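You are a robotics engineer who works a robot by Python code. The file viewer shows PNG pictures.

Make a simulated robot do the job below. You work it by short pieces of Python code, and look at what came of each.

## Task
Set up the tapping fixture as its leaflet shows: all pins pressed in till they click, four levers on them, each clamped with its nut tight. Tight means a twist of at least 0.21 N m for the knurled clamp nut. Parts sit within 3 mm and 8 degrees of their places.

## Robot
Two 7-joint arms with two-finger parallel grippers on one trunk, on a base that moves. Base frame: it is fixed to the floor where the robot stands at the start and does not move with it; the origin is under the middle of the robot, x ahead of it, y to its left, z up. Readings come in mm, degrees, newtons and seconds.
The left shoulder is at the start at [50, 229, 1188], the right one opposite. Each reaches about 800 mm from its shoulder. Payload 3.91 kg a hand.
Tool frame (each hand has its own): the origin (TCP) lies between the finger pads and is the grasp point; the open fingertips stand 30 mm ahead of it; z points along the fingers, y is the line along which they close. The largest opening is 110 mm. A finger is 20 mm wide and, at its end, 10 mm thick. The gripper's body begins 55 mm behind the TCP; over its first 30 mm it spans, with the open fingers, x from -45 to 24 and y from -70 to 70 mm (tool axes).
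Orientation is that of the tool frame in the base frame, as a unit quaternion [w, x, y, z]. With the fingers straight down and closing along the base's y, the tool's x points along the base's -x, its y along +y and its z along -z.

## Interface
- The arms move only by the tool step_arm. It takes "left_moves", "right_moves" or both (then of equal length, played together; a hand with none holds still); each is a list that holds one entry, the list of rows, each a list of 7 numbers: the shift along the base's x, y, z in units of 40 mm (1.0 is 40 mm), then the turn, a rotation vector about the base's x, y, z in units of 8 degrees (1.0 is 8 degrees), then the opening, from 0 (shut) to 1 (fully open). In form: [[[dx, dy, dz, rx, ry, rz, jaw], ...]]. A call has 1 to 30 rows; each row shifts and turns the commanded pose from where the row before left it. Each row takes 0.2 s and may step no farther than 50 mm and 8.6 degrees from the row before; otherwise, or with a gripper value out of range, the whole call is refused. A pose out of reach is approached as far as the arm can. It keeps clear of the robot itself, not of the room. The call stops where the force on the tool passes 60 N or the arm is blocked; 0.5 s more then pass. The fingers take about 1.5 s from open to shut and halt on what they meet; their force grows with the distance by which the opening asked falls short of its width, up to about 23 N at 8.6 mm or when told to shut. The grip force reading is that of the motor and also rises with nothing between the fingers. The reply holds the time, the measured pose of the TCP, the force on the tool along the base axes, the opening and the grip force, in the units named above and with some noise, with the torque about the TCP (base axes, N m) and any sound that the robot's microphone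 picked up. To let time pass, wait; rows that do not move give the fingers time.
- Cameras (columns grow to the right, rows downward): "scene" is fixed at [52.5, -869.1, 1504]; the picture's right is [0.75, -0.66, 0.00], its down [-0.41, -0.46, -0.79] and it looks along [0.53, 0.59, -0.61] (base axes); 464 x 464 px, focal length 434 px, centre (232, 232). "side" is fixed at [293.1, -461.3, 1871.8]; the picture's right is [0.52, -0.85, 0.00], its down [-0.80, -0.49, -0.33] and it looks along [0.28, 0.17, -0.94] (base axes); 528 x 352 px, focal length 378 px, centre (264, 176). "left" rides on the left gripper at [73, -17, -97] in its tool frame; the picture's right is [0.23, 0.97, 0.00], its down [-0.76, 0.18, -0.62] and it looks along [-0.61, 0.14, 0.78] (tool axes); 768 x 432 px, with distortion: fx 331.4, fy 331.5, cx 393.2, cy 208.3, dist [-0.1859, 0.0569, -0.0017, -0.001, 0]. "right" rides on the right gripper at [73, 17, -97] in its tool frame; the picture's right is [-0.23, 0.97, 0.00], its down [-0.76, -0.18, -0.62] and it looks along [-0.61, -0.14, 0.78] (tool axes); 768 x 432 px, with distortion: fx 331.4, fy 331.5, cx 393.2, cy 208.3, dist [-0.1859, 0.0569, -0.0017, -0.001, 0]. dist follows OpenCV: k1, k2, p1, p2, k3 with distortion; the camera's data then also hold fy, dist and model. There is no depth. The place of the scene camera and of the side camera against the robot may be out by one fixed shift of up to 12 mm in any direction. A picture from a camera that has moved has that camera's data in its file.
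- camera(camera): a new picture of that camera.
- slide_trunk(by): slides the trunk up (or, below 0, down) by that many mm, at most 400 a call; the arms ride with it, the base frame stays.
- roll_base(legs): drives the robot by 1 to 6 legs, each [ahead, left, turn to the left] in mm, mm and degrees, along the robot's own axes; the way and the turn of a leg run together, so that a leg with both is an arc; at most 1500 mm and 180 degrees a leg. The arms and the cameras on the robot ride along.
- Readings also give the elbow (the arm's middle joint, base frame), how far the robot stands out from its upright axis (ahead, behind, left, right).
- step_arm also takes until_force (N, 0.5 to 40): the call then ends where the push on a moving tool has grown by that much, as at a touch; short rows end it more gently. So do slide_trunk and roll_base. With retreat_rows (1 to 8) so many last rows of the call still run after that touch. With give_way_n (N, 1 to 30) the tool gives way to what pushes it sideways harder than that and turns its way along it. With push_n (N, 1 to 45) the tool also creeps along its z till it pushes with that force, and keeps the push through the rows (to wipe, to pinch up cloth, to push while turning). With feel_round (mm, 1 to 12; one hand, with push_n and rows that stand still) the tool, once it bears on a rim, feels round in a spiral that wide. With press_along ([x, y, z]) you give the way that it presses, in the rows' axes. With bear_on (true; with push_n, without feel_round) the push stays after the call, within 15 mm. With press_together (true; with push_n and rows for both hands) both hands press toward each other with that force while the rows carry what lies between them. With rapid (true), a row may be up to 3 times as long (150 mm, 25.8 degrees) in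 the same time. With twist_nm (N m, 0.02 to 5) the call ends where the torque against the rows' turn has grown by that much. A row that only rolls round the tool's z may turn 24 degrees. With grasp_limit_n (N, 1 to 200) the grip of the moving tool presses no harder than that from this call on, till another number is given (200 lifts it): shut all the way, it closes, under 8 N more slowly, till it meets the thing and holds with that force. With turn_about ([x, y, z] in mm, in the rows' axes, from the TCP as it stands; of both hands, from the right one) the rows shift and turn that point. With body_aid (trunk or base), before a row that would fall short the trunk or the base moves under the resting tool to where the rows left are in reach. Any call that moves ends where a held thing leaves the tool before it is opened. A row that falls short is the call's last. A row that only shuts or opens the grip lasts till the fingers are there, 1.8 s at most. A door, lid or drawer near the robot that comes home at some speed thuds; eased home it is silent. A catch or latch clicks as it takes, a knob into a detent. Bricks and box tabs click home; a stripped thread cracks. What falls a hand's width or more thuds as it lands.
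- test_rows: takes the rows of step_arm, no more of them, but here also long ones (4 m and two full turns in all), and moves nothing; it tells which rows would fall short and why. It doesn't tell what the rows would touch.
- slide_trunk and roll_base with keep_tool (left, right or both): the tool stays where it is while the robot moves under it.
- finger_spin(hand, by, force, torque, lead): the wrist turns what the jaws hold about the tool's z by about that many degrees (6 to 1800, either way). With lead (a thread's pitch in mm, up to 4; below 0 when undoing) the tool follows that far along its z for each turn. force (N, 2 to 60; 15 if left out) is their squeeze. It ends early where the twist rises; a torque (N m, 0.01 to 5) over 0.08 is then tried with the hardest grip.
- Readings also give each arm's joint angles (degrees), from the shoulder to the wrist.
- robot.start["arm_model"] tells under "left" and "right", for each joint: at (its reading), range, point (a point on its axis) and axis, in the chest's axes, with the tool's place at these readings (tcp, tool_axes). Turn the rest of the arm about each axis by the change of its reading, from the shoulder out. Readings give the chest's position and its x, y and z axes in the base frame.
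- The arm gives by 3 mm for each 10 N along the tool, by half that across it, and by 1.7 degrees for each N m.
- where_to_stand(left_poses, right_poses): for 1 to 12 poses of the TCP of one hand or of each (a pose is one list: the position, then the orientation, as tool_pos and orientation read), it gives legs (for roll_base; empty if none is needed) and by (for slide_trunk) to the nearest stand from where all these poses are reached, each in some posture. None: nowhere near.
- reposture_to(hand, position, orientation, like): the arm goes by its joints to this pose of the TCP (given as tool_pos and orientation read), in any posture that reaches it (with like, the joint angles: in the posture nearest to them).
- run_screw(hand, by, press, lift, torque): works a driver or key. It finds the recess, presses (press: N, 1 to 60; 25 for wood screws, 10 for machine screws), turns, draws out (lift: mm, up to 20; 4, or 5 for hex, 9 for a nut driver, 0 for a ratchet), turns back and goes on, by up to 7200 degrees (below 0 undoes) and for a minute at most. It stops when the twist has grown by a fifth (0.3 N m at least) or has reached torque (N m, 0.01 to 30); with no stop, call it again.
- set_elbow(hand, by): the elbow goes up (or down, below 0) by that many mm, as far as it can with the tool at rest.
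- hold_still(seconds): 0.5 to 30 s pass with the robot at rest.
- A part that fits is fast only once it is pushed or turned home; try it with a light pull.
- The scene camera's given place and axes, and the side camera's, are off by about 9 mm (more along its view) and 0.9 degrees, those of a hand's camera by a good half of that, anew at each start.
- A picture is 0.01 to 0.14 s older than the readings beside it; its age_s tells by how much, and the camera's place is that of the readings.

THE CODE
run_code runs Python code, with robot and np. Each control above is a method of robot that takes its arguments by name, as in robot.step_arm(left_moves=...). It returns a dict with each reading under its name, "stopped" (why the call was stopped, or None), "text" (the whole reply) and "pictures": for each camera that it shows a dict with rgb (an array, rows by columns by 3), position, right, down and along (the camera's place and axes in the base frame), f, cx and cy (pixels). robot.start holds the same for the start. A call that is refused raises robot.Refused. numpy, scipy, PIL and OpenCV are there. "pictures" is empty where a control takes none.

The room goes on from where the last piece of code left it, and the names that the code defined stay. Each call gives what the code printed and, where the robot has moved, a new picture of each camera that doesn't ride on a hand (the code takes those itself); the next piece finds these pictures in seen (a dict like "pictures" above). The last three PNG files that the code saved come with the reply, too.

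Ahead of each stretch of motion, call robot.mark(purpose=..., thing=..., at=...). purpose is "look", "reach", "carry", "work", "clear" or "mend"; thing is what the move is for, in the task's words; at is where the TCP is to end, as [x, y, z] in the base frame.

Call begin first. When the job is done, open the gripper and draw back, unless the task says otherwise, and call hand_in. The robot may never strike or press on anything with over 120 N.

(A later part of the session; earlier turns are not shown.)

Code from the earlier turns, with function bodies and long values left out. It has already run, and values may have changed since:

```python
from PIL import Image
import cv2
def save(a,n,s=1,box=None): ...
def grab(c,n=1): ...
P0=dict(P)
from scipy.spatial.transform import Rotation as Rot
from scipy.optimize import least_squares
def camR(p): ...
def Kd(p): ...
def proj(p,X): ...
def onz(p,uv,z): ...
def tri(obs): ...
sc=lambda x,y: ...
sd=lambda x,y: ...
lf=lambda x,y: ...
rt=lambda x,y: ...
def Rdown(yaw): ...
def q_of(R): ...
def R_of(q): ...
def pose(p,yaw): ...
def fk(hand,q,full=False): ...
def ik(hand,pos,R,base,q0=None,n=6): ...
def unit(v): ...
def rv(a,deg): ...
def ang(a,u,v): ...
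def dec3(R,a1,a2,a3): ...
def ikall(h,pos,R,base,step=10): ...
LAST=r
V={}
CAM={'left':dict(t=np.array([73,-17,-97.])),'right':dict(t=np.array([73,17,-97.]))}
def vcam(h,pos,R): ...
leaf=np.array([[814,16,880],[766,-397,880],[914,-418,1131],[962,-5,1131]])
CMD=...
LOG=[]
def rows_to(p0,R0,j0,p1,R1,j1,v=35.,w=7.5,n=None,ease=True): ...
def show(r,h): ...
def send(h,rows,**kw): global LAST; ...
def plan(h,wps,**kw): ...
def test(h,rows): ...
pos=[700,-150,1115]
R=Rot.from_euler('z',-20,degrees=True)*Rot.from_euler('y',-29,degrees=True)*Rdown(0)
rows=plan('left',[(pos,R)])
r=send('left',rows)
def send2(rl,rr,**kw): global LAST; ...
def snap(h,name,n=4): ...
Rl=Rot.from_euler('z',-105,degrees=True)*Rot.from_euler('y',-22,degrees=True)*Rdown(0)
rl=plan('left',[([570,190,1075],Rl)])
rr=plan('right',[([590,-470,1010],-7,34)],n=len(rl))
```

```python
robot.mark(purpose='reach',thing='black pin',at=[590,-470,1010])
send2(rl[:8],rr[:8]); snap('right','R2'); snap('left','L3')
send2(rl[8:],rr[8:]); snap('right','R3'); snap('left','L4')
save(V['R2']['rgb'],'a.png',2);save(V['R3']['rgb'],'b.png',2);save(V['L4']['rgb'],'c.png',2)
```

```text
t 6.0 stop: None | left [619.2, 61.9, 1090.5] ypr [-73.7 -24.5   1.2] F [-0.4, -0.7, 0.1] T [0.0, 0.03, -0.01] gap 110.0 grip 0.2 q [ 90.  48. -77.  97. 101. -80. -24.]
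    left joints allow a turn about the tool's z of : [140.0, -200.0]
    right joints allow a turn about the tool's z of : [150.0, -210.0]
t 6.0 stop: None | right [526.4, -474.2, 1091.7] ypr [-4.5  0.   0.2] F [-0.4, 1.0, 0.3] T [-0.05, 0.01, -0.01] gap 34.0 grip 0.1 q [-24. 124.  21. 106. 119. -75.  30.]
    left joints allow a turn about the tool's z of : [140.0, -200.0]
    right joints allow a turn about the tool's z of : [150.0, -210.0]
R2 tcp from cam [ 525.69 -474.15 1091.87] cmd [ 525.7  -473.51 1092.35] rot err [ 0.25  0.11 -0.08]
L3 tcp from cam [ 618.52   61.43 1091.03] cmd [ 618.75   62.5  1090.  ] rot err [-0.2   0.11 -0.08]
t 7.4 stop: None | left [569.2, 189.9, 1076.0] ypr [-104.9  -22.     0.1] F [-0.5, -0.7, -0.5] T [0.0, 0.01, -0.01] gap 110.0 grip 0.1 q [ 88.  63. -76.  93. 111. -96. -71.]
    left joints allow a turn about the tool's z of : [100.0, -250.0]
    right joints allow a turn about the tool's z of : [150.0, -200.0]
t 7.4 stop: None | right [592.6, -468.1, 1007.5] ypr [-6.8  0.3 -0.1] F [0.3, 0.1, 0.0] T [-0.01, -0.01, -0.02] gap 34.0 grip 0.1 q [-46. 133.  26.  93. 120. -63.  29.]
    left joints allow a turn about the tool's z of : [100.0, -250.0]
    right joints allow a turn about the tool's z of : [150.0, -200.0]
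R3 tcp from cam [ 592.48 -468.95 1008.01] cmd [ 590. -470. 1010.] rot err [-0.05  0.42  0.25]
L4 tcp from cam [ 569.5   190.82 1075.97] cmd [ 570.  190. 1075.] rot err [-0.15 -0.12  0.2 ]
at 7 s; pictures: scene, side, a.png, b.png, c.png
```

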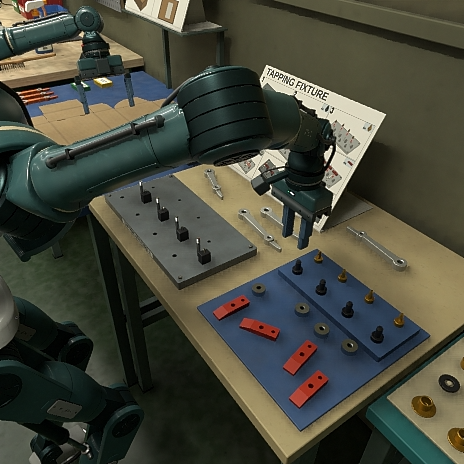

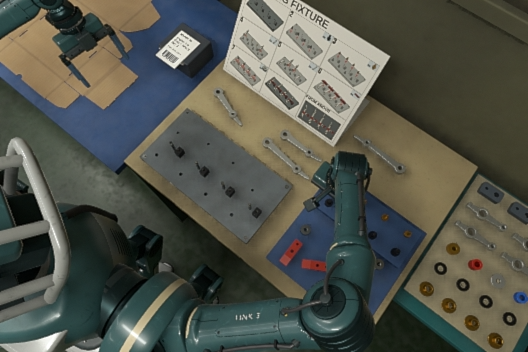

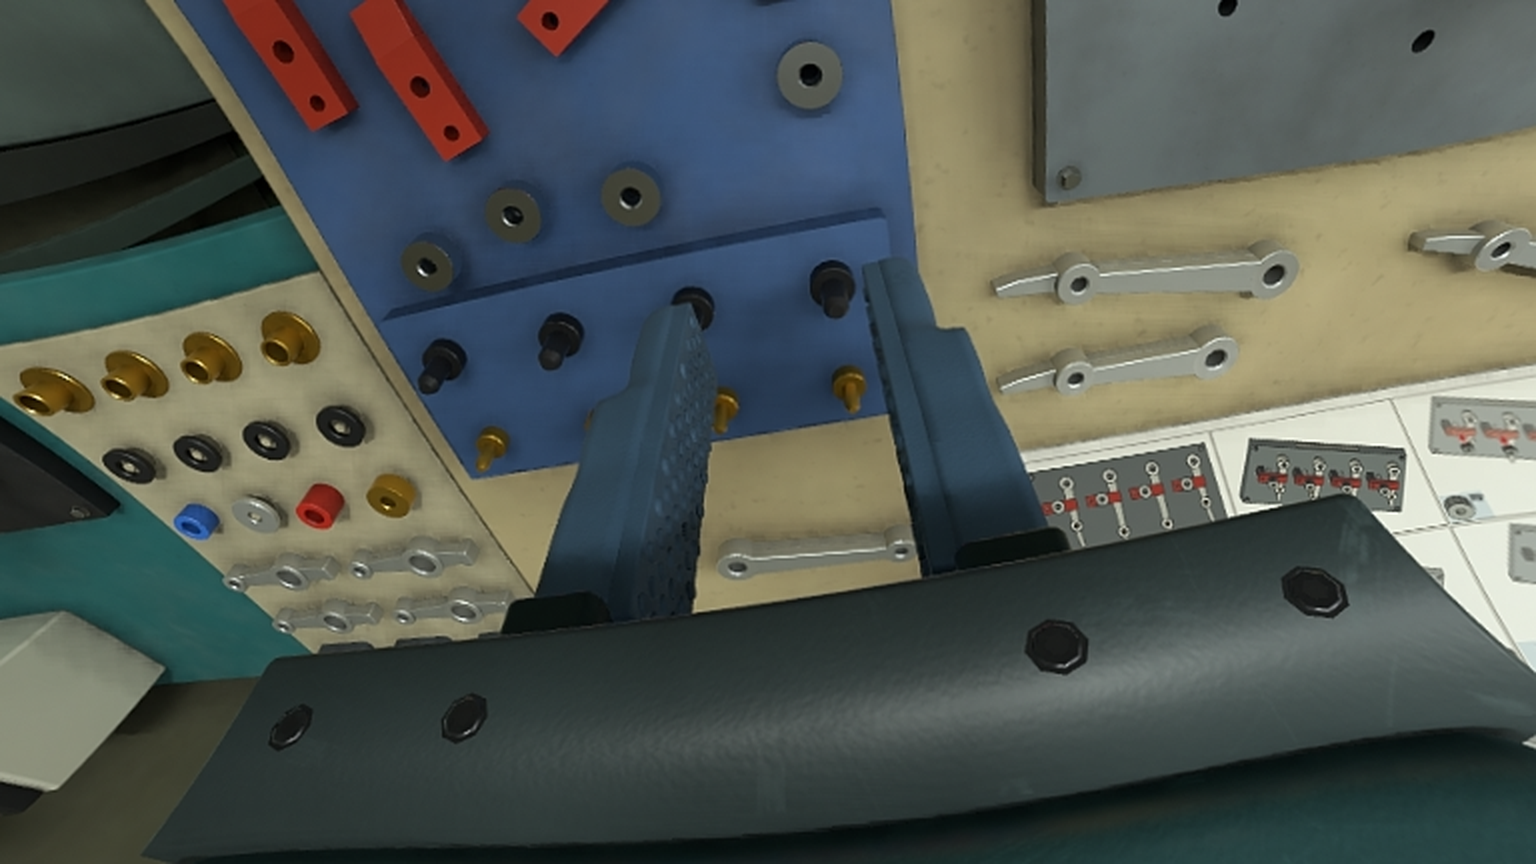

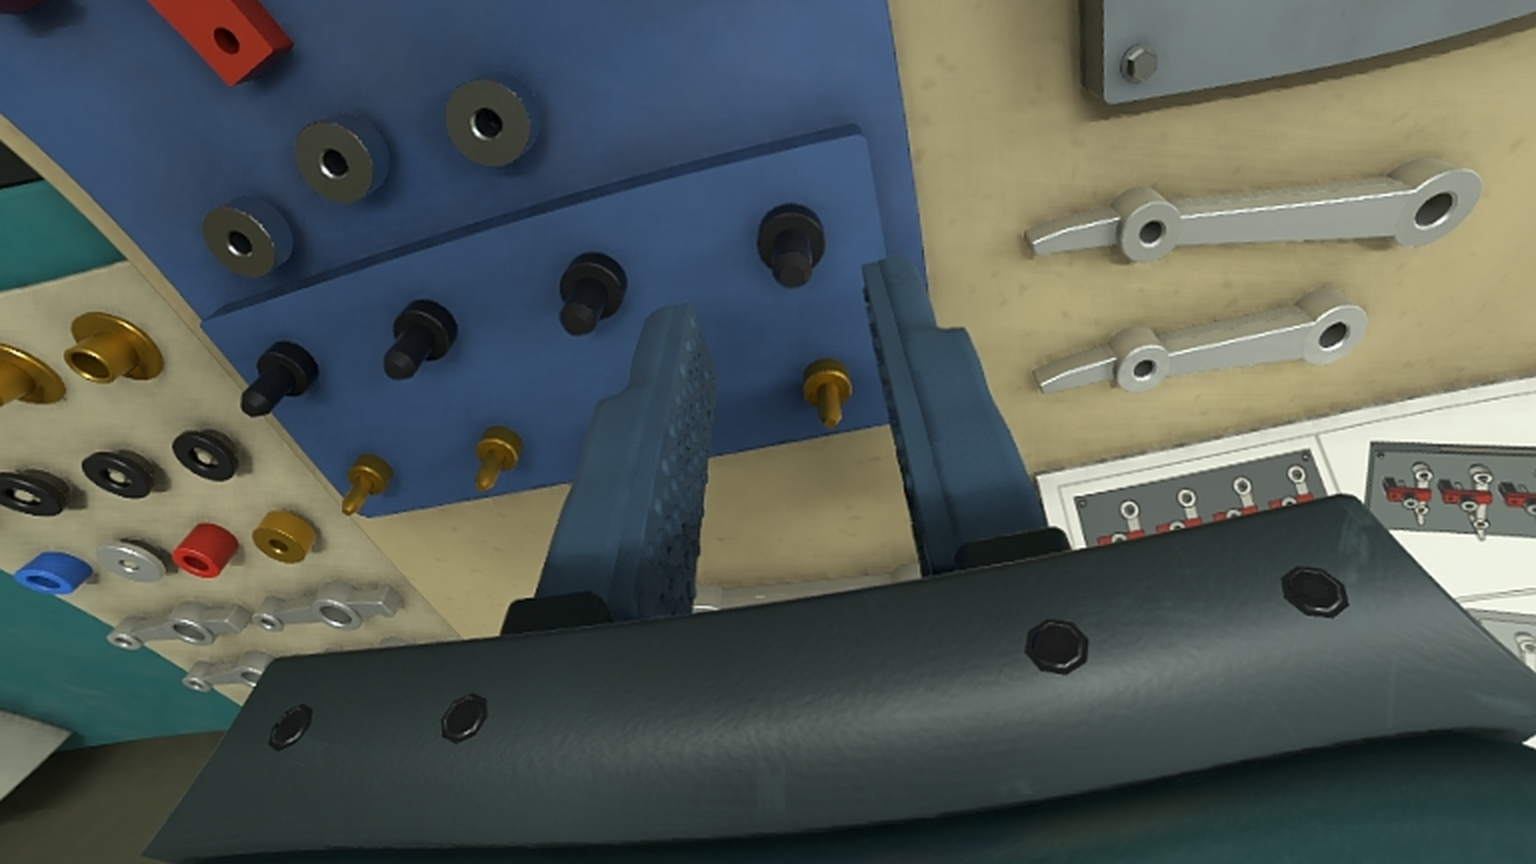

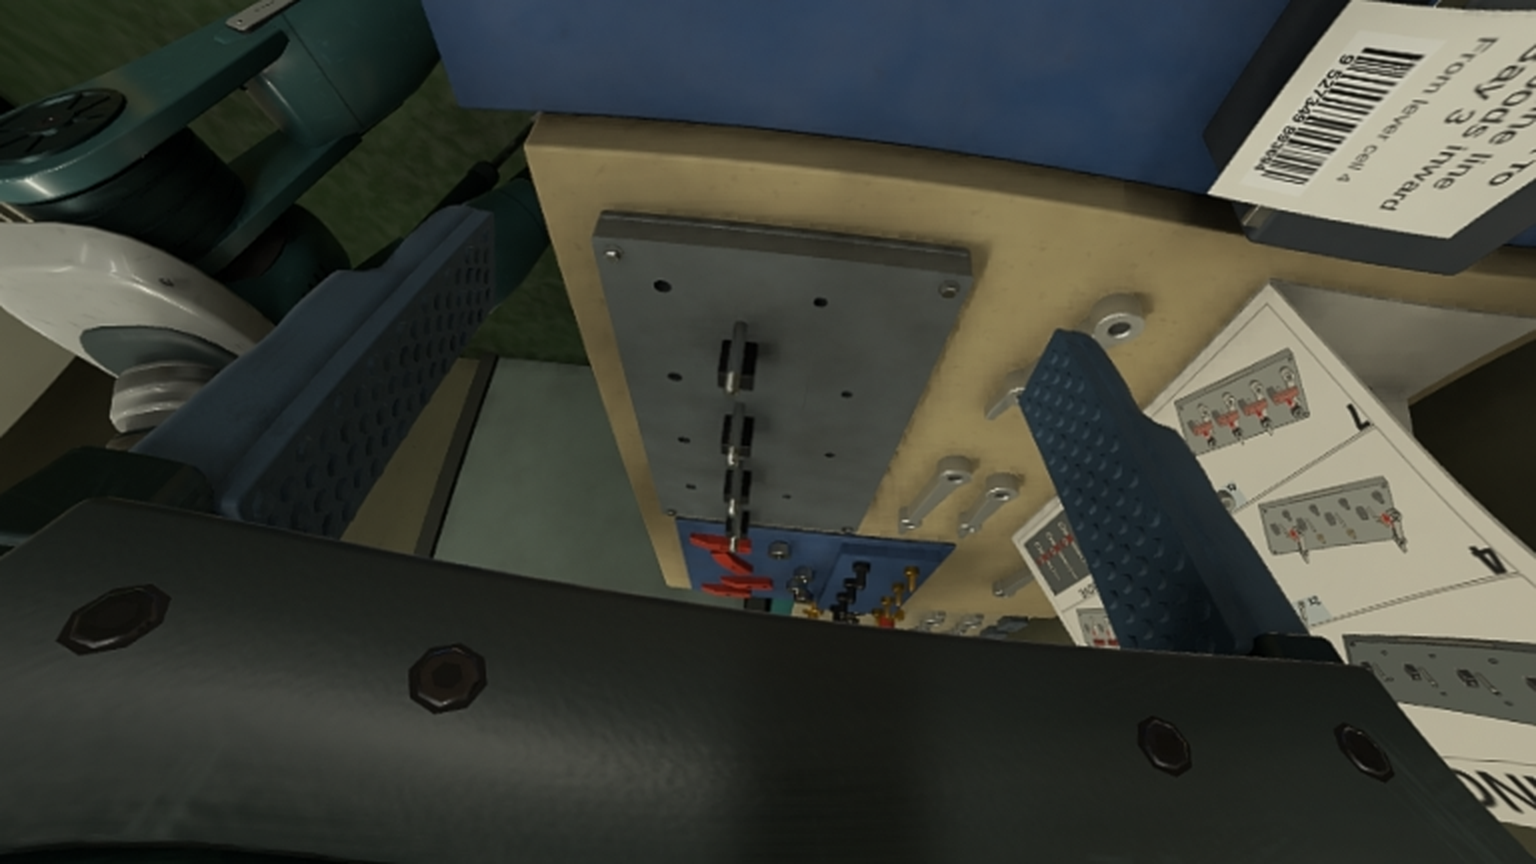

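```python
for k,h,g in (('L0','left',110),('L1','left',110),('L2','left',110),('R0','right',110.2),('R1','right',110.2)):
    p=V[k];p['hand']=h;p['gap']=g;p['Rt']=camR(p)@CAM[h]['R'].T;p['tcp']=p['position']-p['Rt']@CAM[h]['t']
V['SC']=dict(P0['scene'],hand='scene');V['SD']=dict(P0['side'],hand='side')
OBS={}
def add(view,s,d,off=(0,0)):
    for k,(x,y) in d.items(): OBS[(view,k)]=np.array([x/s+off[0],y/s+off[1]])
add('SC',4,dict(B1=(169,189),B2=(231,258),B3=(299,335),B4=(378,422),S2=(398,200),S3=(474,270),S4=(516,366),N1=(715,550),N2=(888,631),N3=(967,713),N4=(1079,781),Ab=(517,85),As=(546,149),Bb=(656,245),Bs=(756,349),Cb=(745,238),Cs=(835,310),Db=(1281,446),Ds=(1128,331),c1m=(611,620),c1h=(651,600),c2m=(725,709),c2h=(772,726),c3m=(888,817),c3h=(918,785),c4m=(923,944),c4h=(960,910)),(80,150))
add('SD',4,dict(B1=(186,619),B2=(282,696),B3=(382,776),B4=(486,859),S1=(272,531),S2=(393,576),S3=(492,652),S4=(569,760),N1=(781,918),N2=(922,960),N3=(991,1020),N4=(1074,1057),Ab=(431,367),As=(490,456),Bb=(627,568),Bs=(746,675),Cb=(700,537),Cs=(797,608),Db=(1159,671),Ds=(1027,569),c1m=(728,1004),c1h=(749,976),c2m=(829,1062),c2h=(865,1068),c3m=(959,1122),c3h=(972,1087),c4m=(1003,1215),c4h=(1019,1182)),(110,0))
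add('L0',1.5,dict(B1=(633,145),B2=(522,107),B3=(406,71),B4=(290,37),S1=(596,235),S2=(488,231),S3=(387,202),S4=(287,145),N1=(72,85),Ab=(543,364),As=(474,326),Bb=(347,285),Cb=(325,316)))
add('R0',1.5,dict(B1=(994,159),B2=(912,164),B4=(731,177),S1=(966,236),S4=(726,256),N1=(556,274),N2=(482,309),N3=(432,310),Bb=(764,343),Bs=(672,345),Cb=(741,377),Cs=(673,379),Db=(519,448),c1m=(540,217),c1h=(544,237),c2m=(470,236),c2h=(454,247),c4m=(342,245),c4h=(352,263)))
add('L1',2,dict(B1=(1079,47),S1=(1005,187),S2=(848,175),S3=(698,123),S4=(549,23),Ab=(885,400),As=(794,336),Bb=(604,269),Bs=(436,203),Cb=(558,323),Db=(158,338)))
add('L4',2,dict(B1=(662,286),B2=(675,377),B3=(684,440),B4=(691,486),S1=(820,302),S2=(846,394),S3=(830,455),S4=(787,496),Ab=(1119,328),Bb=(955,477),Cb=(1002,493)))
add('R1',2,dict(B2=(1404,17),B3=(1260,30),B4=(1122,36),S1=(1468,149),S2=(1328,199),S3=(1217,205),S4=(1105,173),N1=(846,197),N2=(723,260),N3=(643,263),N4=(574,290),Ab=(1354,350),As=(1284,330),Bs=(1008,333),Cs=(1004,395),Db=(756,517),Ds=(877,510),c1m=(829,96),c1h=(832,132),c2m=(715,128),c2h=(688,149),c3m=(594,177),c3h=(609,208),c4m=(506,148),c4h=(521,180)))
add('R2',2,dict(S2=(1423,41),N1=(810,75),N2=(631,197),N3=(512,215),N4=(427,266),As=(1500,249),Bb=(1274,274),Bs=(1079,284),Cb=(1216,357),Cs=(1075,378),Db=(738,566),Ds=(900,551),c2h=(550,21),c3m=(420,86),c3h=(451,133),c4m=(283,51),c4h=(317,103)))
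add('R3',2,dict(N2=(487,123),N3=(334,162),N4=(239,242),Bb=(1437,207),Bs=(1150,231),Cb=(1333,335),Cs=(1142,369),c3h=(227,40)))
CAL={h:np.zeros(6) for h in ('left','right','scene','side')}
DV={}
def cal(name,c=None,dv=None):
    p=V[name] if isinstance(name,str) else name
    c=CAL[p['hand']] if c is None else c
    M=camR(p);q=dict(p)
    pos=p['position']+M@c[:3];M=M@Rot.from_rotvec(c[3:],degrees=True).as_matrix()
    if dv is None and isinstance(name,str): dv=DV.get(name)
    if dv is not None:
        pos=pos+dv[:3];M=Rot.from_rotvec(dv[3:],degrees=True).as_matrix()@M
    q['position']=pos;q['right'],q['down'],q['along']=M.T;return q
PT={};EXTRA=[]
def ba(sp=0.3,sr=0.05,verbose=True):
    views=sorted({v for v,k in OBS});pts=sorted({k for v,k in OBS if sum(1 for v2,k2 in OBS if k2==k)>=2})
    for k in pts:
        if k not in PT: PT[k]=tri([(cal(v),OBS[v,k]) for v in views if (v,k) in OBS])[0]
    hs=list(CAL);mv=[v for v in views if V[v]['hand'] in ('left','right')]
    x0=np.r_[np.concatenate([CAL[h] for h in hs]),np.concatenate([DV.get(v,np.zeros(6)) for v in mv]),np.concatenate([PT[k] for k in pts])]
    idx={v:[i for i,k in enumerate(pts) if (v,k) in OBS] for v in views}
    uv={v:np.array([OBS[v,pts[i]] for i in idx[v]]) for v in views}
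    def un(x): return dict(zip(hs,x[:24].reshape(4,6))),dict(zip(mv,x[24:24+6*len(mv)].reshape(-1,6))),x[24+6*len(mv):].reshape(-1,3)
    def f(x,det=False):
        C,D,X=un(x);res=[];dd={}
        for v in views:
            if not idx[v]: continue
            e=proj(cal(v,C[V[v]['hand']],D.get(v)),X[idx[v]])-uv[v];dd[v]=e;res.append(e.ravel()/(SIG if v in mv else 0.4))
        if det: return dd
        for h in hs: res.append(C[h]/(np.array([3,3,3,.4,.4,.4]) if h in CAM else np.array([14,14,14,1,1,1])))
        for v in mv: res.append(D[v]/np.array([sp]*3+[sr]*3))
        for g in EXTRA: res.append(g(C,dict(zip(pts,X))))
        return np.concatenate(res)
    s=least_squares(f,x0,loss='soft_l1',f_scale=2,max_nfev=15)
    C,D,X=un(s.x);CAL.update(C);DV.update(D);PT.update(dict(zip(pts,X)))
    sd_=np.sqrt(np.diag(np.linalg.inv(s.jac.T@s.jac)));Cs,Ds,Xs=un(sd_)
    if verbose:
        for h in hs: print(h,CAL[h],'+-',Cs[h])
        for v,e in f(s.x,True).items(): print(v,len(e),'rms',np.sqrt((e**2).mean()).round(2),'worst',pts[idx[v][np.abs(e).max(1).argmax()]],np.abs(e).max().round(2),D.get(v))
        for k,x,s_ in zip(pts,X,Xs): print(k,x,s_)
SIG=0.35
ba()
save(np.clip(V['R3']['rgb']*1.6,0,255),'a.png',7,(290,90,500,250))
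save(np.clip(V['R3']['rgb']*1.6,0,255),'b.png',7,(110,110,330,270))
```

```text
left [ 1.1  -0.73  4.64 -0.12 -0.12  0.54] +- [1.02 1.99 2.08 0.14 0.16 0.18]
right [-0.18 -1.55 -1.04 -0.11  0.17  0.4 ] +- [1.41 2.1  1.87 0.12 0.12 0.17]
scene [-0.43 -1.23  1.95  0.06  0.68 -0.91] +- [3.16 4.04 2.65 0.21 0.16 0.18]
side [ 0.04  0.17 -2.37 -0.44 -0.11 -0.1 ] +- [5.77 6.93 2.84 0.38 0.31 0.17]
L0 13 rms 0.97 worst S2 3.0 [-0.13  0.61 -0.01  0.04  0.1   0.14]
L1 11 rms 1.92 worst S2 8.08 [ 0.4   0.12 -1.2   0.11  0.02 -0.03]
L4 11 rms 1.96 worst S2 6.87 [-0.31 -0.2  -0.06 -0.09  0.72 -0.31]
R0 19 rms 0.5 worst Cs 1.25 [-0.1   0.13  0.09 -0.01 -0.04  0.27]
R1 25 rms 1.76 worst S2 12.09 [ 0.72  0.84 -1.81  0.03 -0.14 -0.02]
R2 17 rms 16.46 worst S2 93.96 [-0.13 -0.25  0.66  0.14  0.03  0.02]
R3 8 rms 0.29 worst Cs 0.6 [-1.31 -0.38  0.29 -0.16  0.28 -0.23]
SC 27 rms 1.15 worst S2 5.86 None
SD 28 rms 0.8 worst S2 3.53 None
Ab [740.82 -20.51 883.47] [1.22 1.2  2.58]
As [ 694.52 -103.1   889.58] [1.39 1.17 2.52]
B1 [470.74   8.18 892.49] [1.29 1.16 2.4 ]
B2 [460.03 -84.94 894.31] [1.32 1.14 2.36]
B3 [ 448.45 -177.12  896.1 ] [1.37 1.18 2.36]
B4 [ 437.52 -268.48  897.24] [1.46 1.25 2.34]
Bb [ 671.26 -235.48  888.62] [1.36 1.23 2.41]
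Bs [ 642.8  -350.61  892.78] [1.56 1.25 2.39]
Cb [ 721.32 -266.57  887.32] [1.4  1.23 2.43]
Cs [ 705.8  -355.23  889.83] [2.05 1.41 2.86]
Db [ 791.58 -592.18  896.81] [2.28 1.57 2.69]
Ds [ 817.48 -480.35  890.7 ] [2.83 1.49 3.36]
N1 [ 505.43 -454.64  901.04] [1.64 1.38 2.49]
N2 [ 530.87 -546.51  899.55] [1.77 1.44 2.46]
N3 [ 519.19 -602.19  900.47] [1.87 1.5  2.47]
N4 [ 526.17 -657.3   901.34] [1.97 1.58 2.53]
S1 [560.65  -1.51 891.02] [1.14 1.18 2.45]
S2 [ 583.59 -105.18  877.02] [2.97 2.7  7.86]
S3 [ 564.61 -190.97  894.94] [1.31 1.12 2.37]
S4 [ 524.97 -279.27  896.96] [1.43 1.2  2.35]
c1h [ 462.45 -455.92  895.58] [1.72 1.44 2.58]
c1m [ 439.74 -453.31  896.11] [1.71 1.45 2.61]
c2h [ 450.82 -547.54  897.44] [1.77 1.49 2.51]
c2m [ 442.1  -526.83  897.82] [1.8 1.5 2.7]
c3h [ 475.68 -611.54  896.13] [1.88 1.54 2.47]
c3m [ 452.58 -613.52  897.17] [1.88 1.56 2.54]
c4h [ 440.2  -661.55  899.56] [1.96 1.63 2.63]
c4m [ 417.41 -661.73  899.29] [1.96 1.63 2.62]
at 7 s; pictures: a.png, b.png
```

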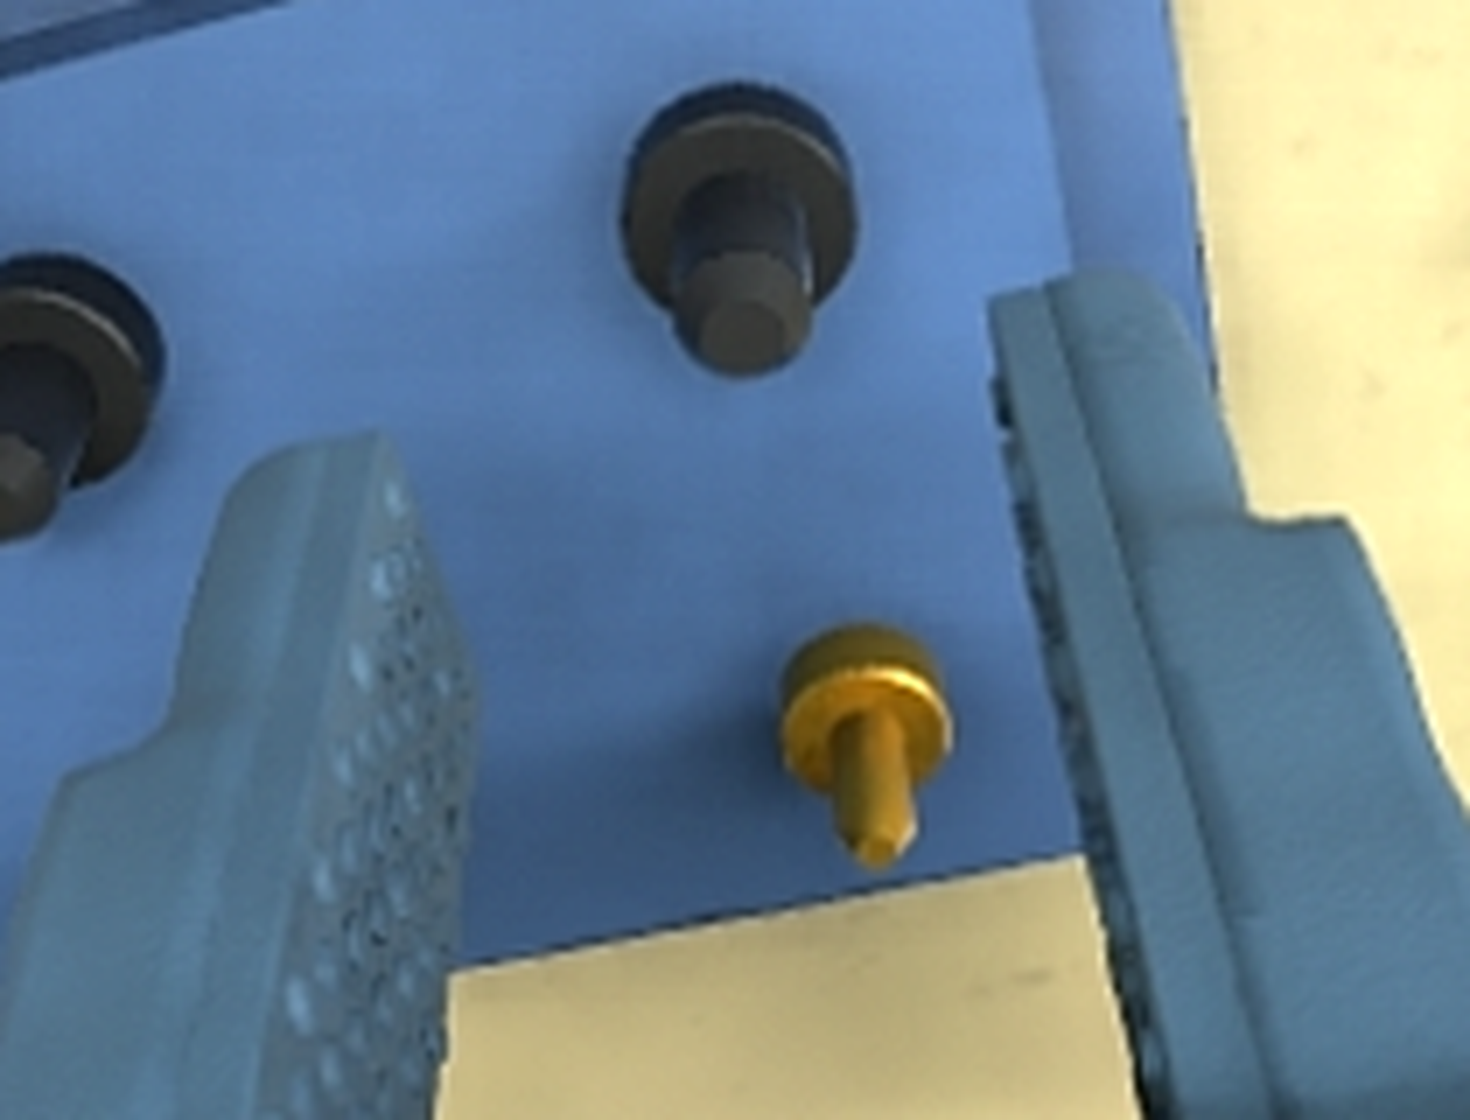

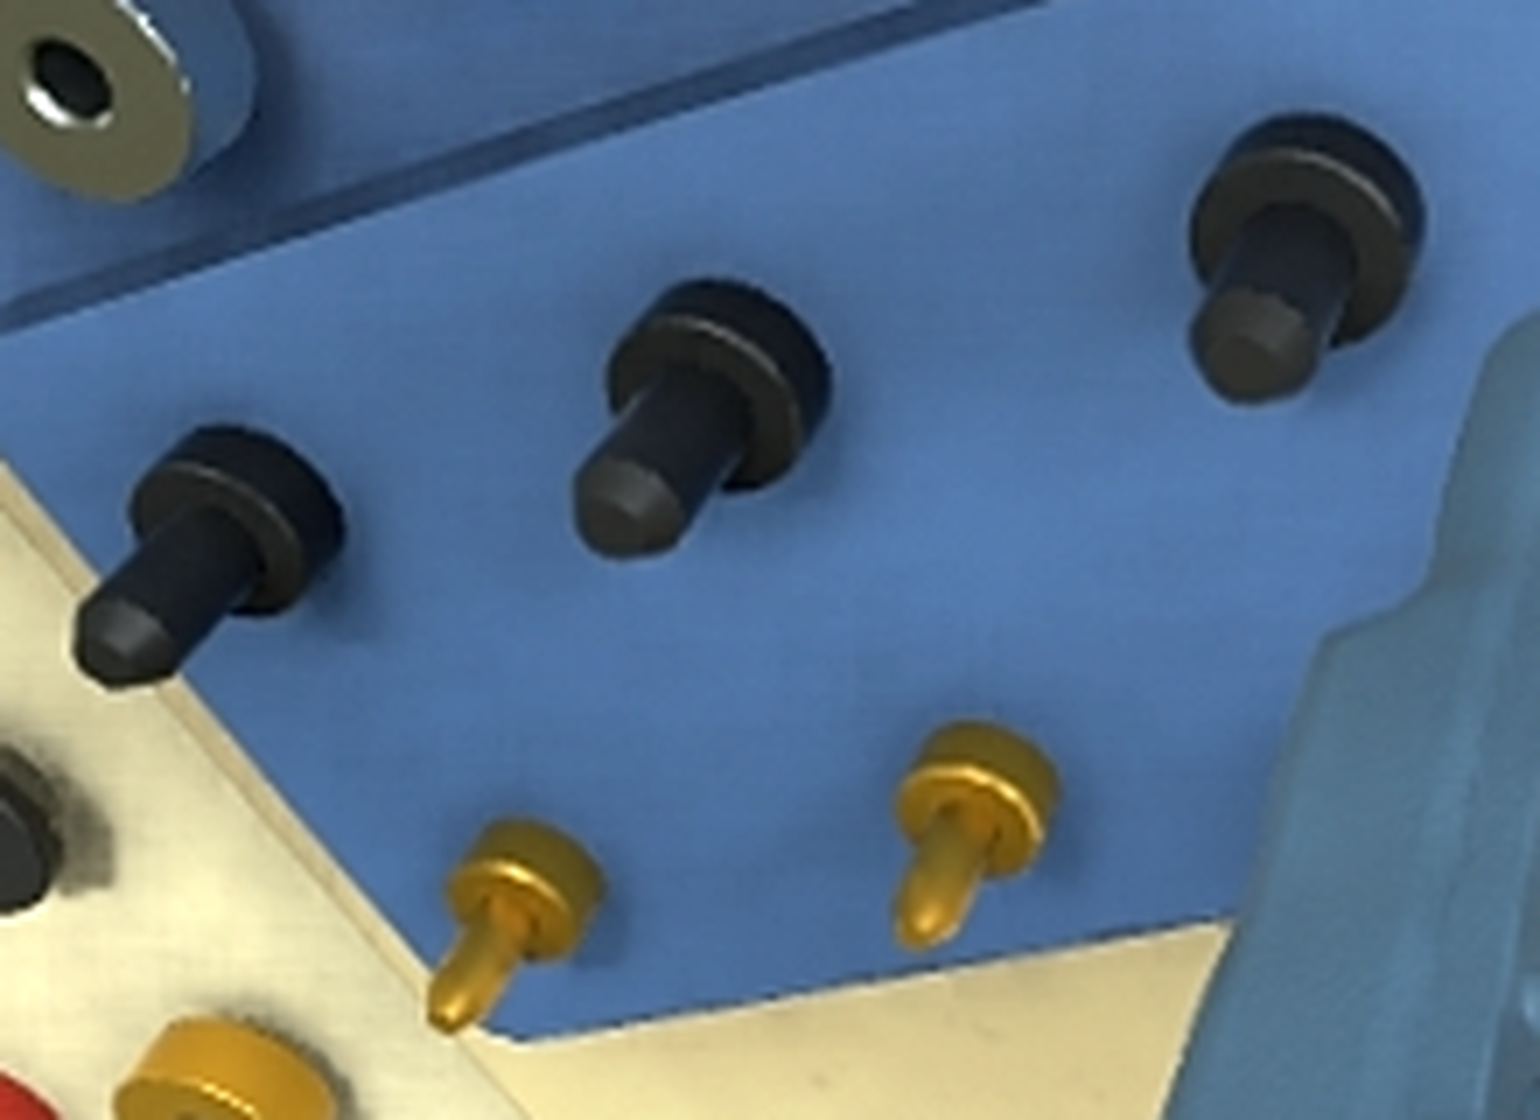

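```python
OBS['R2','S3']=OBS.pop(('R2','S2'));PT.clear();DV.clear()
for h in CAL: CAL[h]=np.zeros(6)
EXTRA=[lambda C,X:np.array([X[k][2]-X['B3'][2] for k in ('B1','B2','B4','S1','S2','S3','S4')])/0.1,
       lambda C,X:np.array([X[k][2]-X['N1'][2] for k in ('N2','N3','N4')])/0.2,
       lambda C,X:np.array([X[k][2]-X['c1m'][2] for k in ('c1h','c2m','c2h','c3m','c3h','c4m','c4h')])/0.2]
ba()
def zoom(name,box,s,pts=None,gain=1.0,lines=None,fn=None):
    p=V[name];a=np.clip(p['rgb']*gain,0,255).astype(np.uint8)
    im=np.array(Image.fromarray(a).crop(box).resize((int((box[2]-box[0])*s),int((box[3]-box[1])*s)),Image.BICUBIC))
    c=cal(name)
    if pts is not None:
        for u in (proj(c,pts)-box[:2])*s: cv2.drawMarker(im,(int(u[0]),int(u[1])),(0,255,0),cv2.MARKER_CROSS,12,1)
    for L in lines or []:
        u=((proj(c,L)-box[:2])*s-0.5); cv2.polylines(im,[(u*16).astype(np.int32)],False,(255,0,255),1,cv2.LINE_AA,4)
    if fn: Image.fromarray(im).save(fn)
    return im
def tips(name):
    p=V[name];g=p['gap']/2;return np.array([p['tcp']+p['Rt']@np.array([x,y,30]) for x in (10,-10) for y in (-g,g)])
def tipproj(name,h,g):
    c=cal(dict(V[name]));p=V[name];return proj(c,[p['tcp']+p['Rt']@np.array([x,y,30]) for x in (10,-10) for y in (-g/2,g/2)])
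print(tipproj('R3','right',34),tipproj('R1','right',110.2),tipproj('L1','left',110))
a=np.hstack([zoom('R0',(235,155,305,225),10,gain=1.7),zoom('R1',(500,100,570,170),10,gain=1.7)])
b=np.hstack([zoom('L1',(205,95,275,165),10,gain=1.7),zoom('L4',(495,150,565,220),10,gain=1.7)])
save(np.vstack([a,b]),'a.png')
```

```text
left [ 0.72  0.16  4.76 -0.05 -0.07  0.71] +- [1.01 1.93 2.   0.13 0.15 0.15]
right [ 0.03 -2.33 -0.61 -0.24  0.13  0.48] +- [1.33 2.08 1.85 0.11 0.11 0.15]
scene [-0.31 -1.04  1.64  0.09  0.68 -0.85] +- [3.12 3.95 2.6  0.2  0.16 0.16]
side [ 0.08  0.17 -2.16 -0.43 -0.11 -0.03] +- [5.65 6.97 2.84 0.38 0.31 0.16]
L0 13 rms 0.73 worst N1 3.13 [ 0.    0.65 -0.13  0.07  0.04  0.13]
L1 11 rms 0.75 worst Bb 1.91 [ 0.31  0.17 -0.91  0.07  0.03 -0.03]
L4 11 rms 0.9 worst Bb 1.99 [-0.45 -0.51  0.   -0.05  0.74 -0.33]
R0 19 rms 0.56 worst Cb 1.25 [-0.31  0.08  0.27  0.04 -0.02  0.28]
R1 25 rms 0.46 worst S4 1.5 [ 0.49  0.62 -1.21  0.08 -0.08  0.05]
R2 17 rms 0.47 worst Ds 1.41 [ 0.03  0.04 -0.27  0.01 -0.   -0.06]
R3 8 rms 0.4 worst Bs 0.69 [-1.31 -0.5   0.58 -0.22  0.3  -0.23]
SC 27 rms 0.6 worst Ds 1.42 None
SD 28 rms 0.68 worst Ab 2.37 None
Ab [741.1  -20.3  883.63] [1.16 1.13 2.57]
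As [ 695.63 -103.7   888.17] [1.29 1.11 2.48]
B1 [470.85   8.18 894.83] [1.18 1.12 2.35]
B2 [460.34 -84.59 894.27] [1.21 1.04 2.33]
B3 [ 448.67 -176.57  894.41] [1.29 1.09 2.33]
B4 [ 437.9  -268.25  894.9 ] [1.39 1.17 2.35]
Bb [ 671.68 -236.21  888.13] [1.28 1.13 2.39]
Bs [ 642.91 -350.98  892.69] [1.51 1.19 2.43]
Cb [ 721.66 -266.99  886.9 ] [1.32 1.16 2.42]
Cs [ 705.94 -355.59  889.73] [1.98 1.32 2.84]
Db [ 791.39 -592.47  896.88] [2.19 1.54 2.61]
Ds [ 817.48 -480.27  890.61] [2.86 1.47 3.37]
N1 [ 505.72 -454.79  900.58] [1.56 1.3  2.38]
N2 [ 530.66 -546.11  900.63] [1.71 1.34 2.38]
N3 [ 519.11 -601.97  900.59] [1.81 1.42 2.38]
N4 [ 526.04 -657.44  900.9 ] [1.92 1.53 2.39]
S1 [560.45  -1.63 894.01] [1.07 1.1  2.34]
S2 [576.33 -98.27 895.08] [1.15 1.01 2.37]
S3 [ 564.5  -190.16  895.13] [1.23 1.02 2.34]
S4 [ 525.75 -279.47  894.73] [1.37 1.14 2.34]
c1h [ 461.98 -455.71  897.29] [1.59 1.33 2.38]
c1m [ 439.41 -453.08  897.31] [1.59 1.34 2.38]
c2h [ 451.08 -547.37  897.21] [1.72 1.37 2.38]
c2m [ 442.14 -526.67  897.29] [1.7  1.38 2.38]
c3h [ 475.75 -610.82  897.08] [1.83 1.45 2.38]
c3m [ 452.72 -613.17  897.22] [1.83 1.46 2.38]
c4h [ 440.35 -661.91  897.78] [1.91 1.53 2.4 ]
c4m [ 417.51 -662.05  897.54] [1.9  1.54 2.39]
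[[348.4  154.3 ]
 [425.58 137.58]
 [361.61 190.57]
 [433.3  176.23]] [[270.12 172.55]
 [514.84 119.84]
 [287.93 205.71]
 [515.85 160.17]] [[262.61 114.89]
 [516.82 165.08]
 [262.75 157.3 ]
 [499.19 200.12]]
at 7 s; pictures: a.png
```

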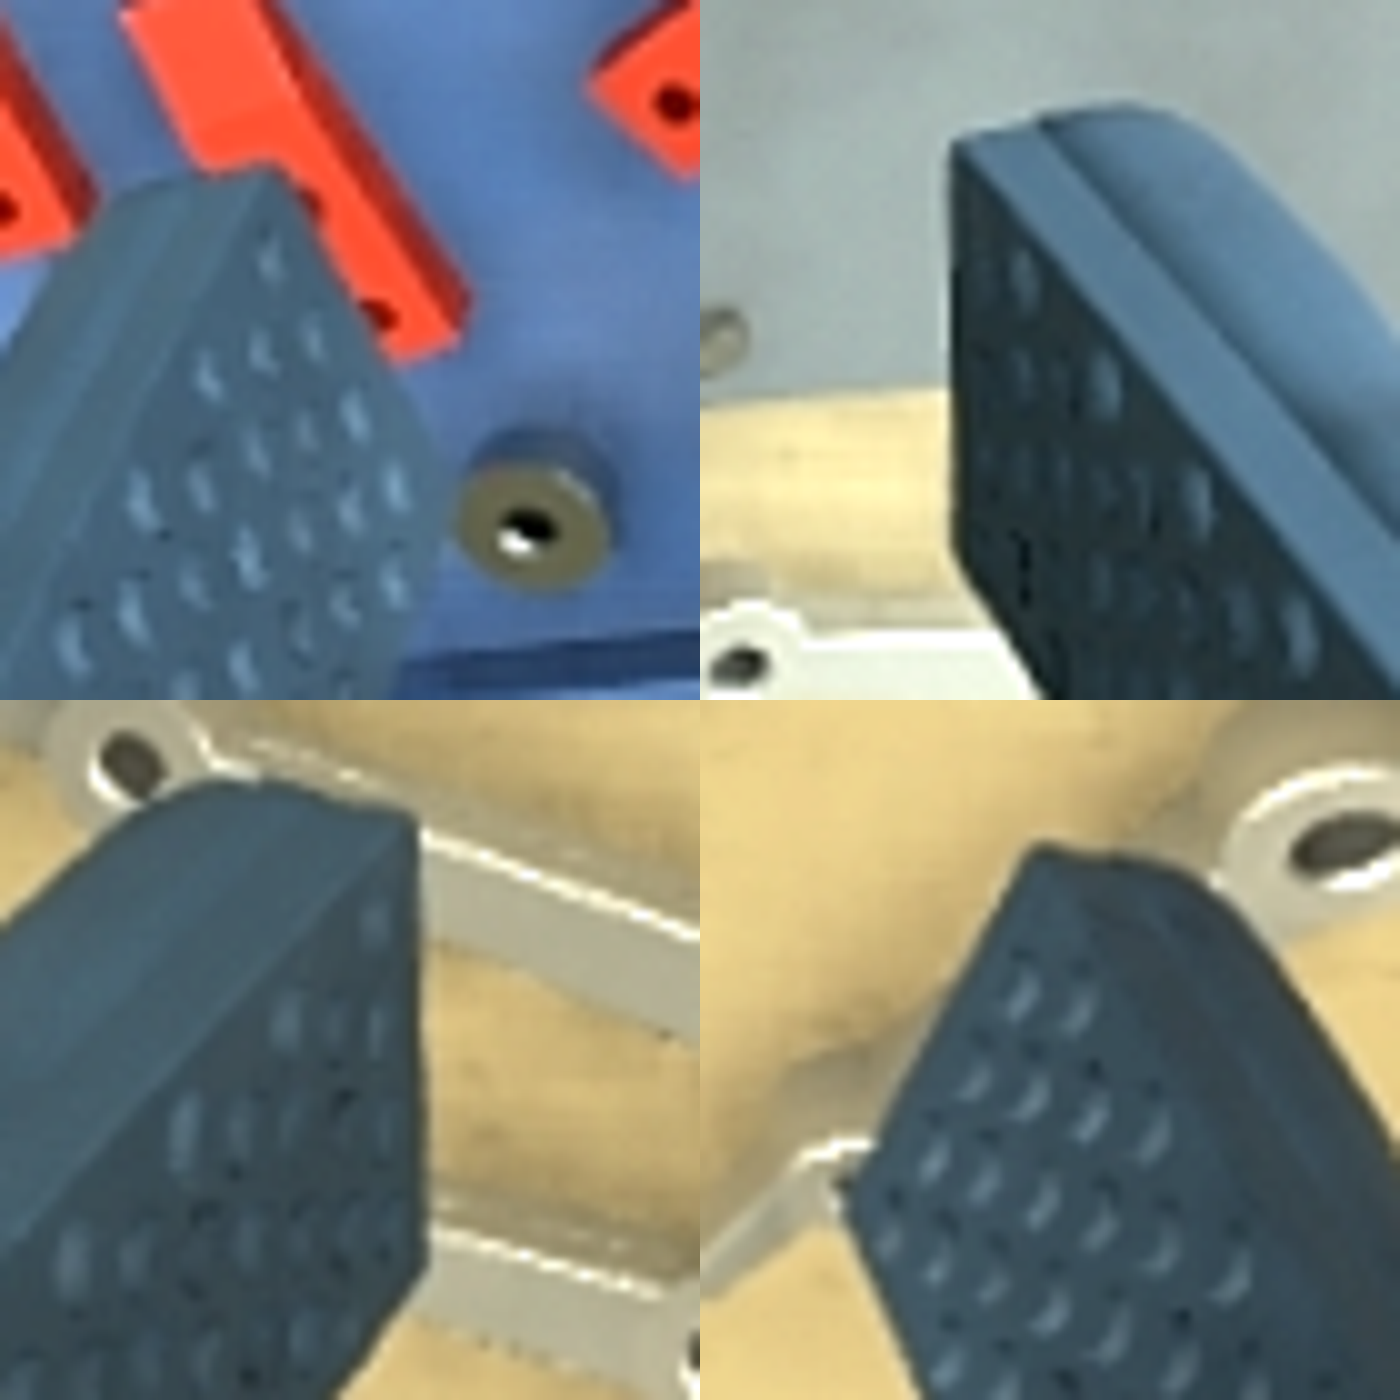

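```python
from scipy.ndimage import map_coordinates,gaussian_filter1d
def samp(img,uv):
    return np.stack([map_coordinates(img[...,c].astype(float),[uv[:,1]-.5,uv[:,0]-.5],order=1,mode='nearest') for c in range(3)],1)
def circ(name,uv,z,r,w=(1,1,1),span=None,angs=None,absg=False,fixr=False,it=3):
    c=cal(name);X=onz(c,uv,z);img=V[name]['rgb'];span=span or 0.6*r
    A=np.radians(np.arange(0,360,10) if angs is None else angs);D=np.c_[np.cos(A),np.sin(A),0*A];r0=r
    for i in range(it):
        rs=np.linspace(r-span,r+span,41)
        Pn=X+D[:,None,:]*rs[None,:,None]
        I=samp(img,proj(c,Pn.reshape(-1,3))).reshape(len(A),41,3)
        if absg: G=np.linalg.norm(gaussian_filter1d(I,2.5,axis=1,order=1,mode='nearest'),axis=2)
        else: G=gaussian_filter1d(I@np.array(w,float),2.5,axis=1,order=1,mode='nearest')
        Gm=G.max(1,keepdims=True);W=np.clip(G-0.6*Gm,0,None)+1e-9
        re=(W*rs).sum(1)/W.sum(1);E=(X+D*re[:,None])[:,:2]
        s=least_squares(lambda x:np.r_[np.linalg.norm(E-x[:2],axis=1)-(r0 if fixr else x[2]),0.001*(x[2]-r0)],[X[0],X[1],r],loss='cauchy',f_scale=0.2)
        X=np.r_[s.x[:2],z];r=s.x[2]
    return proj(c,X)[0],X,r,np.median(np.abs(s.fun))
for (v,k) in list(OBS):
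    if k[0] in 'ABCD' and k[1] in 'bs': LEV=globals().setdefault('LEV',{});LEV[v,k]=OBS.pop((v,k));continue
    if k[0]=='B': a=dict(r=4.2)
    elif k[0]=='S': a=dict(r=3.3,span=2.5)
    elif k[0]=='N': a=dict(r=13,w=(-1,0,1),span=3)
    else: a=dict(r=4 if k[2]=='m' else 3.3,w=(1,0,0),span=2.5)
    u,X,r,e=circ(v,OBS[v,k],PT[k][2],**a)
    print(v,k,(u-OBS[v,k]).round(2),round(r,2),round(e,2),end=' | ');OBS[v,k]=u
```

```text
SC B1 [ 0.14 -0.03] 4.15 0.23 | SC B2 [-0.14  0.08] 3.99 0.28 | SC B3 [0.24 0.19] 4.4 0.22 | SC B4 [0.03 0.18] 4.38 0.16 | SC S2 [0.12 0.11] 3.83 0.28 | SC S3 [-0.01  0.19] 3.49 0.19 | SC S4 [-0.04 -0.04] 2.84 0.22 | SC N1 [-0.01  0.36] 13.46 0.13 | SC N2 [0.34 0.19] 13.33 0.13 | SC N3 [0.15 0.27] 13.23 0.08 | SC N4 [0.13 0.15] 13.43 0.11 | SC c1m [0.25 0.26] 3.79 0.22 | SC c1h [-0.13  0.13] 3.03 0.12 | SC c2m [0.03 0.13] 3.92 0.16 | SC c2h [0.27 0.28] 3.01 0.13 | SC c3m [0.06 0.03] 3.74 0.16 | SC c3h [0.15 0.18] 3.07 0.16 | SC c4m [-0.01 -0.06] 3.95 0.14 | SC c4h [-0.01  0.11] 3.17 0.14 | SD B1 [0.23 0.19] 3.61 0.23 | SD B2 [0.09 0.18] 3.88 0.23 | SD B3 [0.06 0.18] 4.09 0.2 | SD B4 [ 0.02 -0.07] 4.23 0.18 | SD S1 [-0.07  0.18] 3.15 0.13 | SD S2 [-0.04  0.01] 3.26 0.12 | SD S3 [ 0.03 -0.01] 3.12 0.12 | SD S4 [-0.11  0.03] 3.06 0.08 | SD N1 [0.35 0.33] 13.4 0.11 | SD N2 [0.24 0.06] 13.35 0.13 | SD N3 [0.03 0.18] 13.15 0.15 | SD N4 [ 0.24 -0.07] 13.36 0.08 | SD c1m [0.1  0.29] 3.68 0.16 | SD c1h [-0.1   0.06] 2.93 0.09 | SD c2m [ 0.13 -0.02] 3.52 0.12 | SD c2h [-0.07  0.02] 2.89 0.17 | SD c3m [-0.11  0.06] 3.47 0.06 | SD c3h [-0.01  0.26] 2.74 0.13 | SD c4m [-0.09 -0.  ] 3.82 0.18 | SD c4h [0.23 0.25] 2.85 0.17 | L0 B1 [0.25 0.31] 5.11 0.08 | L0 B2 [0.37 0.24] 5.04 0.08 | L0 B3 [0.34 0.29] 5.05 0.1 | L0 B4 [0.06 0.57] 5.04 0.08 | L0 S1 [-0.13  0.23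] 3.88 0.12 | L0 S2 [0.1  0.44] 3.85 0.07 | L0 S3 [0.19 0.31] 3.99 0.1 | L0 S4 [ 0.28 -0.17] 3.9 0.12 | L0 N1 [ 0.37 -0.12] 13.5 0.12 | R0 B1 [0.27 0.45] 4.83 0.13 | R0 B2 [0.11 0.56] 4.89 0.12 | R0 B4 [-0.01 -0.04] 4.99 0.15 | R0 S1 [ 0.18 -0.32] 3.78 0.15 | R0 S4 [0.45 0.12] 3.69 0.1 | R0 N1 [-0.03  0.95] 13.46 0.06 | R0 N2 [-0.02  0.78] 13.55 0.11 | R0 N3 [0.07 1.23] 13.48 0.16 | R0 c1m [-0.07  0.34] 4.24 0.14 | R0 c1h [-0.17  0.58] 3.12 0.1 | R0 c2m [-0.05  0.3 ] 4.08 0.07 | R0 c2h [0.02 0.75] 3.19 0.09 | R0 c4m [-0.42  0.68] 4.25 0.12 | R0 c4h [0.14 0.37] 3.29 0.14 | L1 B1 [0.08 0.7 ] 4.97 0.1 | L1 S1 [-0.02  0.4 ] 3.92 0.08 | L1 S2 [0.03 0.54] 3.89 0.08 | L1 S3 [-0.    0.43] 3.89 0.06 | L1 S4 [0.24 0.53] 4.05 0.1 | L4 B1 [0.24 0.24] 5.02 0.07 | L4 B2 [-0.    0.05] 4.86 0.11 | L4 B3 [0.1  0.03] 4.83 0.23 | L4 B4 [-0.09  0.1 ] 5.11 0.21 | L4 S1 [0.29 0.13] 3.82 0.1 | L4 S2 [0.34 0.29] 3.56 0.1 | L4 S3 [-0.12  0.26] 3.51 0.24 | L4 S4 [-0.22  0.23] 3.69 0.21 | R1 B2 [0.13 0.34] 4.93 0.08 | R1 B3 [0.07 0.73] 5.03 0.09 | R1 B4 [0.29 0.57] 4.94 0.11 | R1 S1 [-0.04  0.37] 3.87 0.1 | R1 S2 [0.4  0.01] 3.87 0.12 | R1 S3 [0.13 0.18] 3.85 0.14 | R1 S4 [-0.01  0.3 ] 3.83 0.12 | R1 N1 [-0.01  0.44] 13.6 0.12 | R1 N2 [0.28 0.25] 13.48 0.14 | R1 N3 [0.01 0.65] 13.49 0.09 | R1 N4 [0.73 0.43] 13.32 0.1 | R1 c1m [-0.01  0.29] 4.28 0.11 | R1 c1h [-0.22  0.35] 3.45 0.07 | R1 c2m [0.23 0.06] 4.2 0.1 | R1 c2h [-0.09  0.18] 3.17 0.05 | R1 c3m [0.05 0.54] 4.19 0.07 | R1 c3h [0.23 0.19] 3.36 0.14 | R1 c4m [0.08 0.03] 4.22 0.09 | R1 c4h [-0.08  0.08] 3.47 0.09 | R2 N1 [0.1  0.48] 13.47 0.08 | R2 N2 [-0.11  0.57] 13.43 0.05 | R2 N3 [0.45 0.57] 13.49 0.1 | R2 N4 [0.05 0.54] 13.52 0.1 | R2 c2h [0.07 0.18] 3.45 0.06 | R2 c3m [0.02 0.64] 4.42 0.06 | R2 c3h [0.27 0.2 ] 3.47 0.06 | R2 c4m [0.21 0.59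] 4.44 0.05 | R2 c4h [0.17 0.29] 3.45 0.06 | R3 N2 [0.   0.62] 13.46 0.09 | R3 N3 [0.01 0.75] 13.67 0.08 | R3 N4 [0.12 0.73] 13.74 0.12 | R3 c3h [-0.15  0.58] 3.58 0.03 | R2 S3 [-0.04  0.31] 3.98 0.07 |
at 7 s; pictures: none, as the robot has not moved
```

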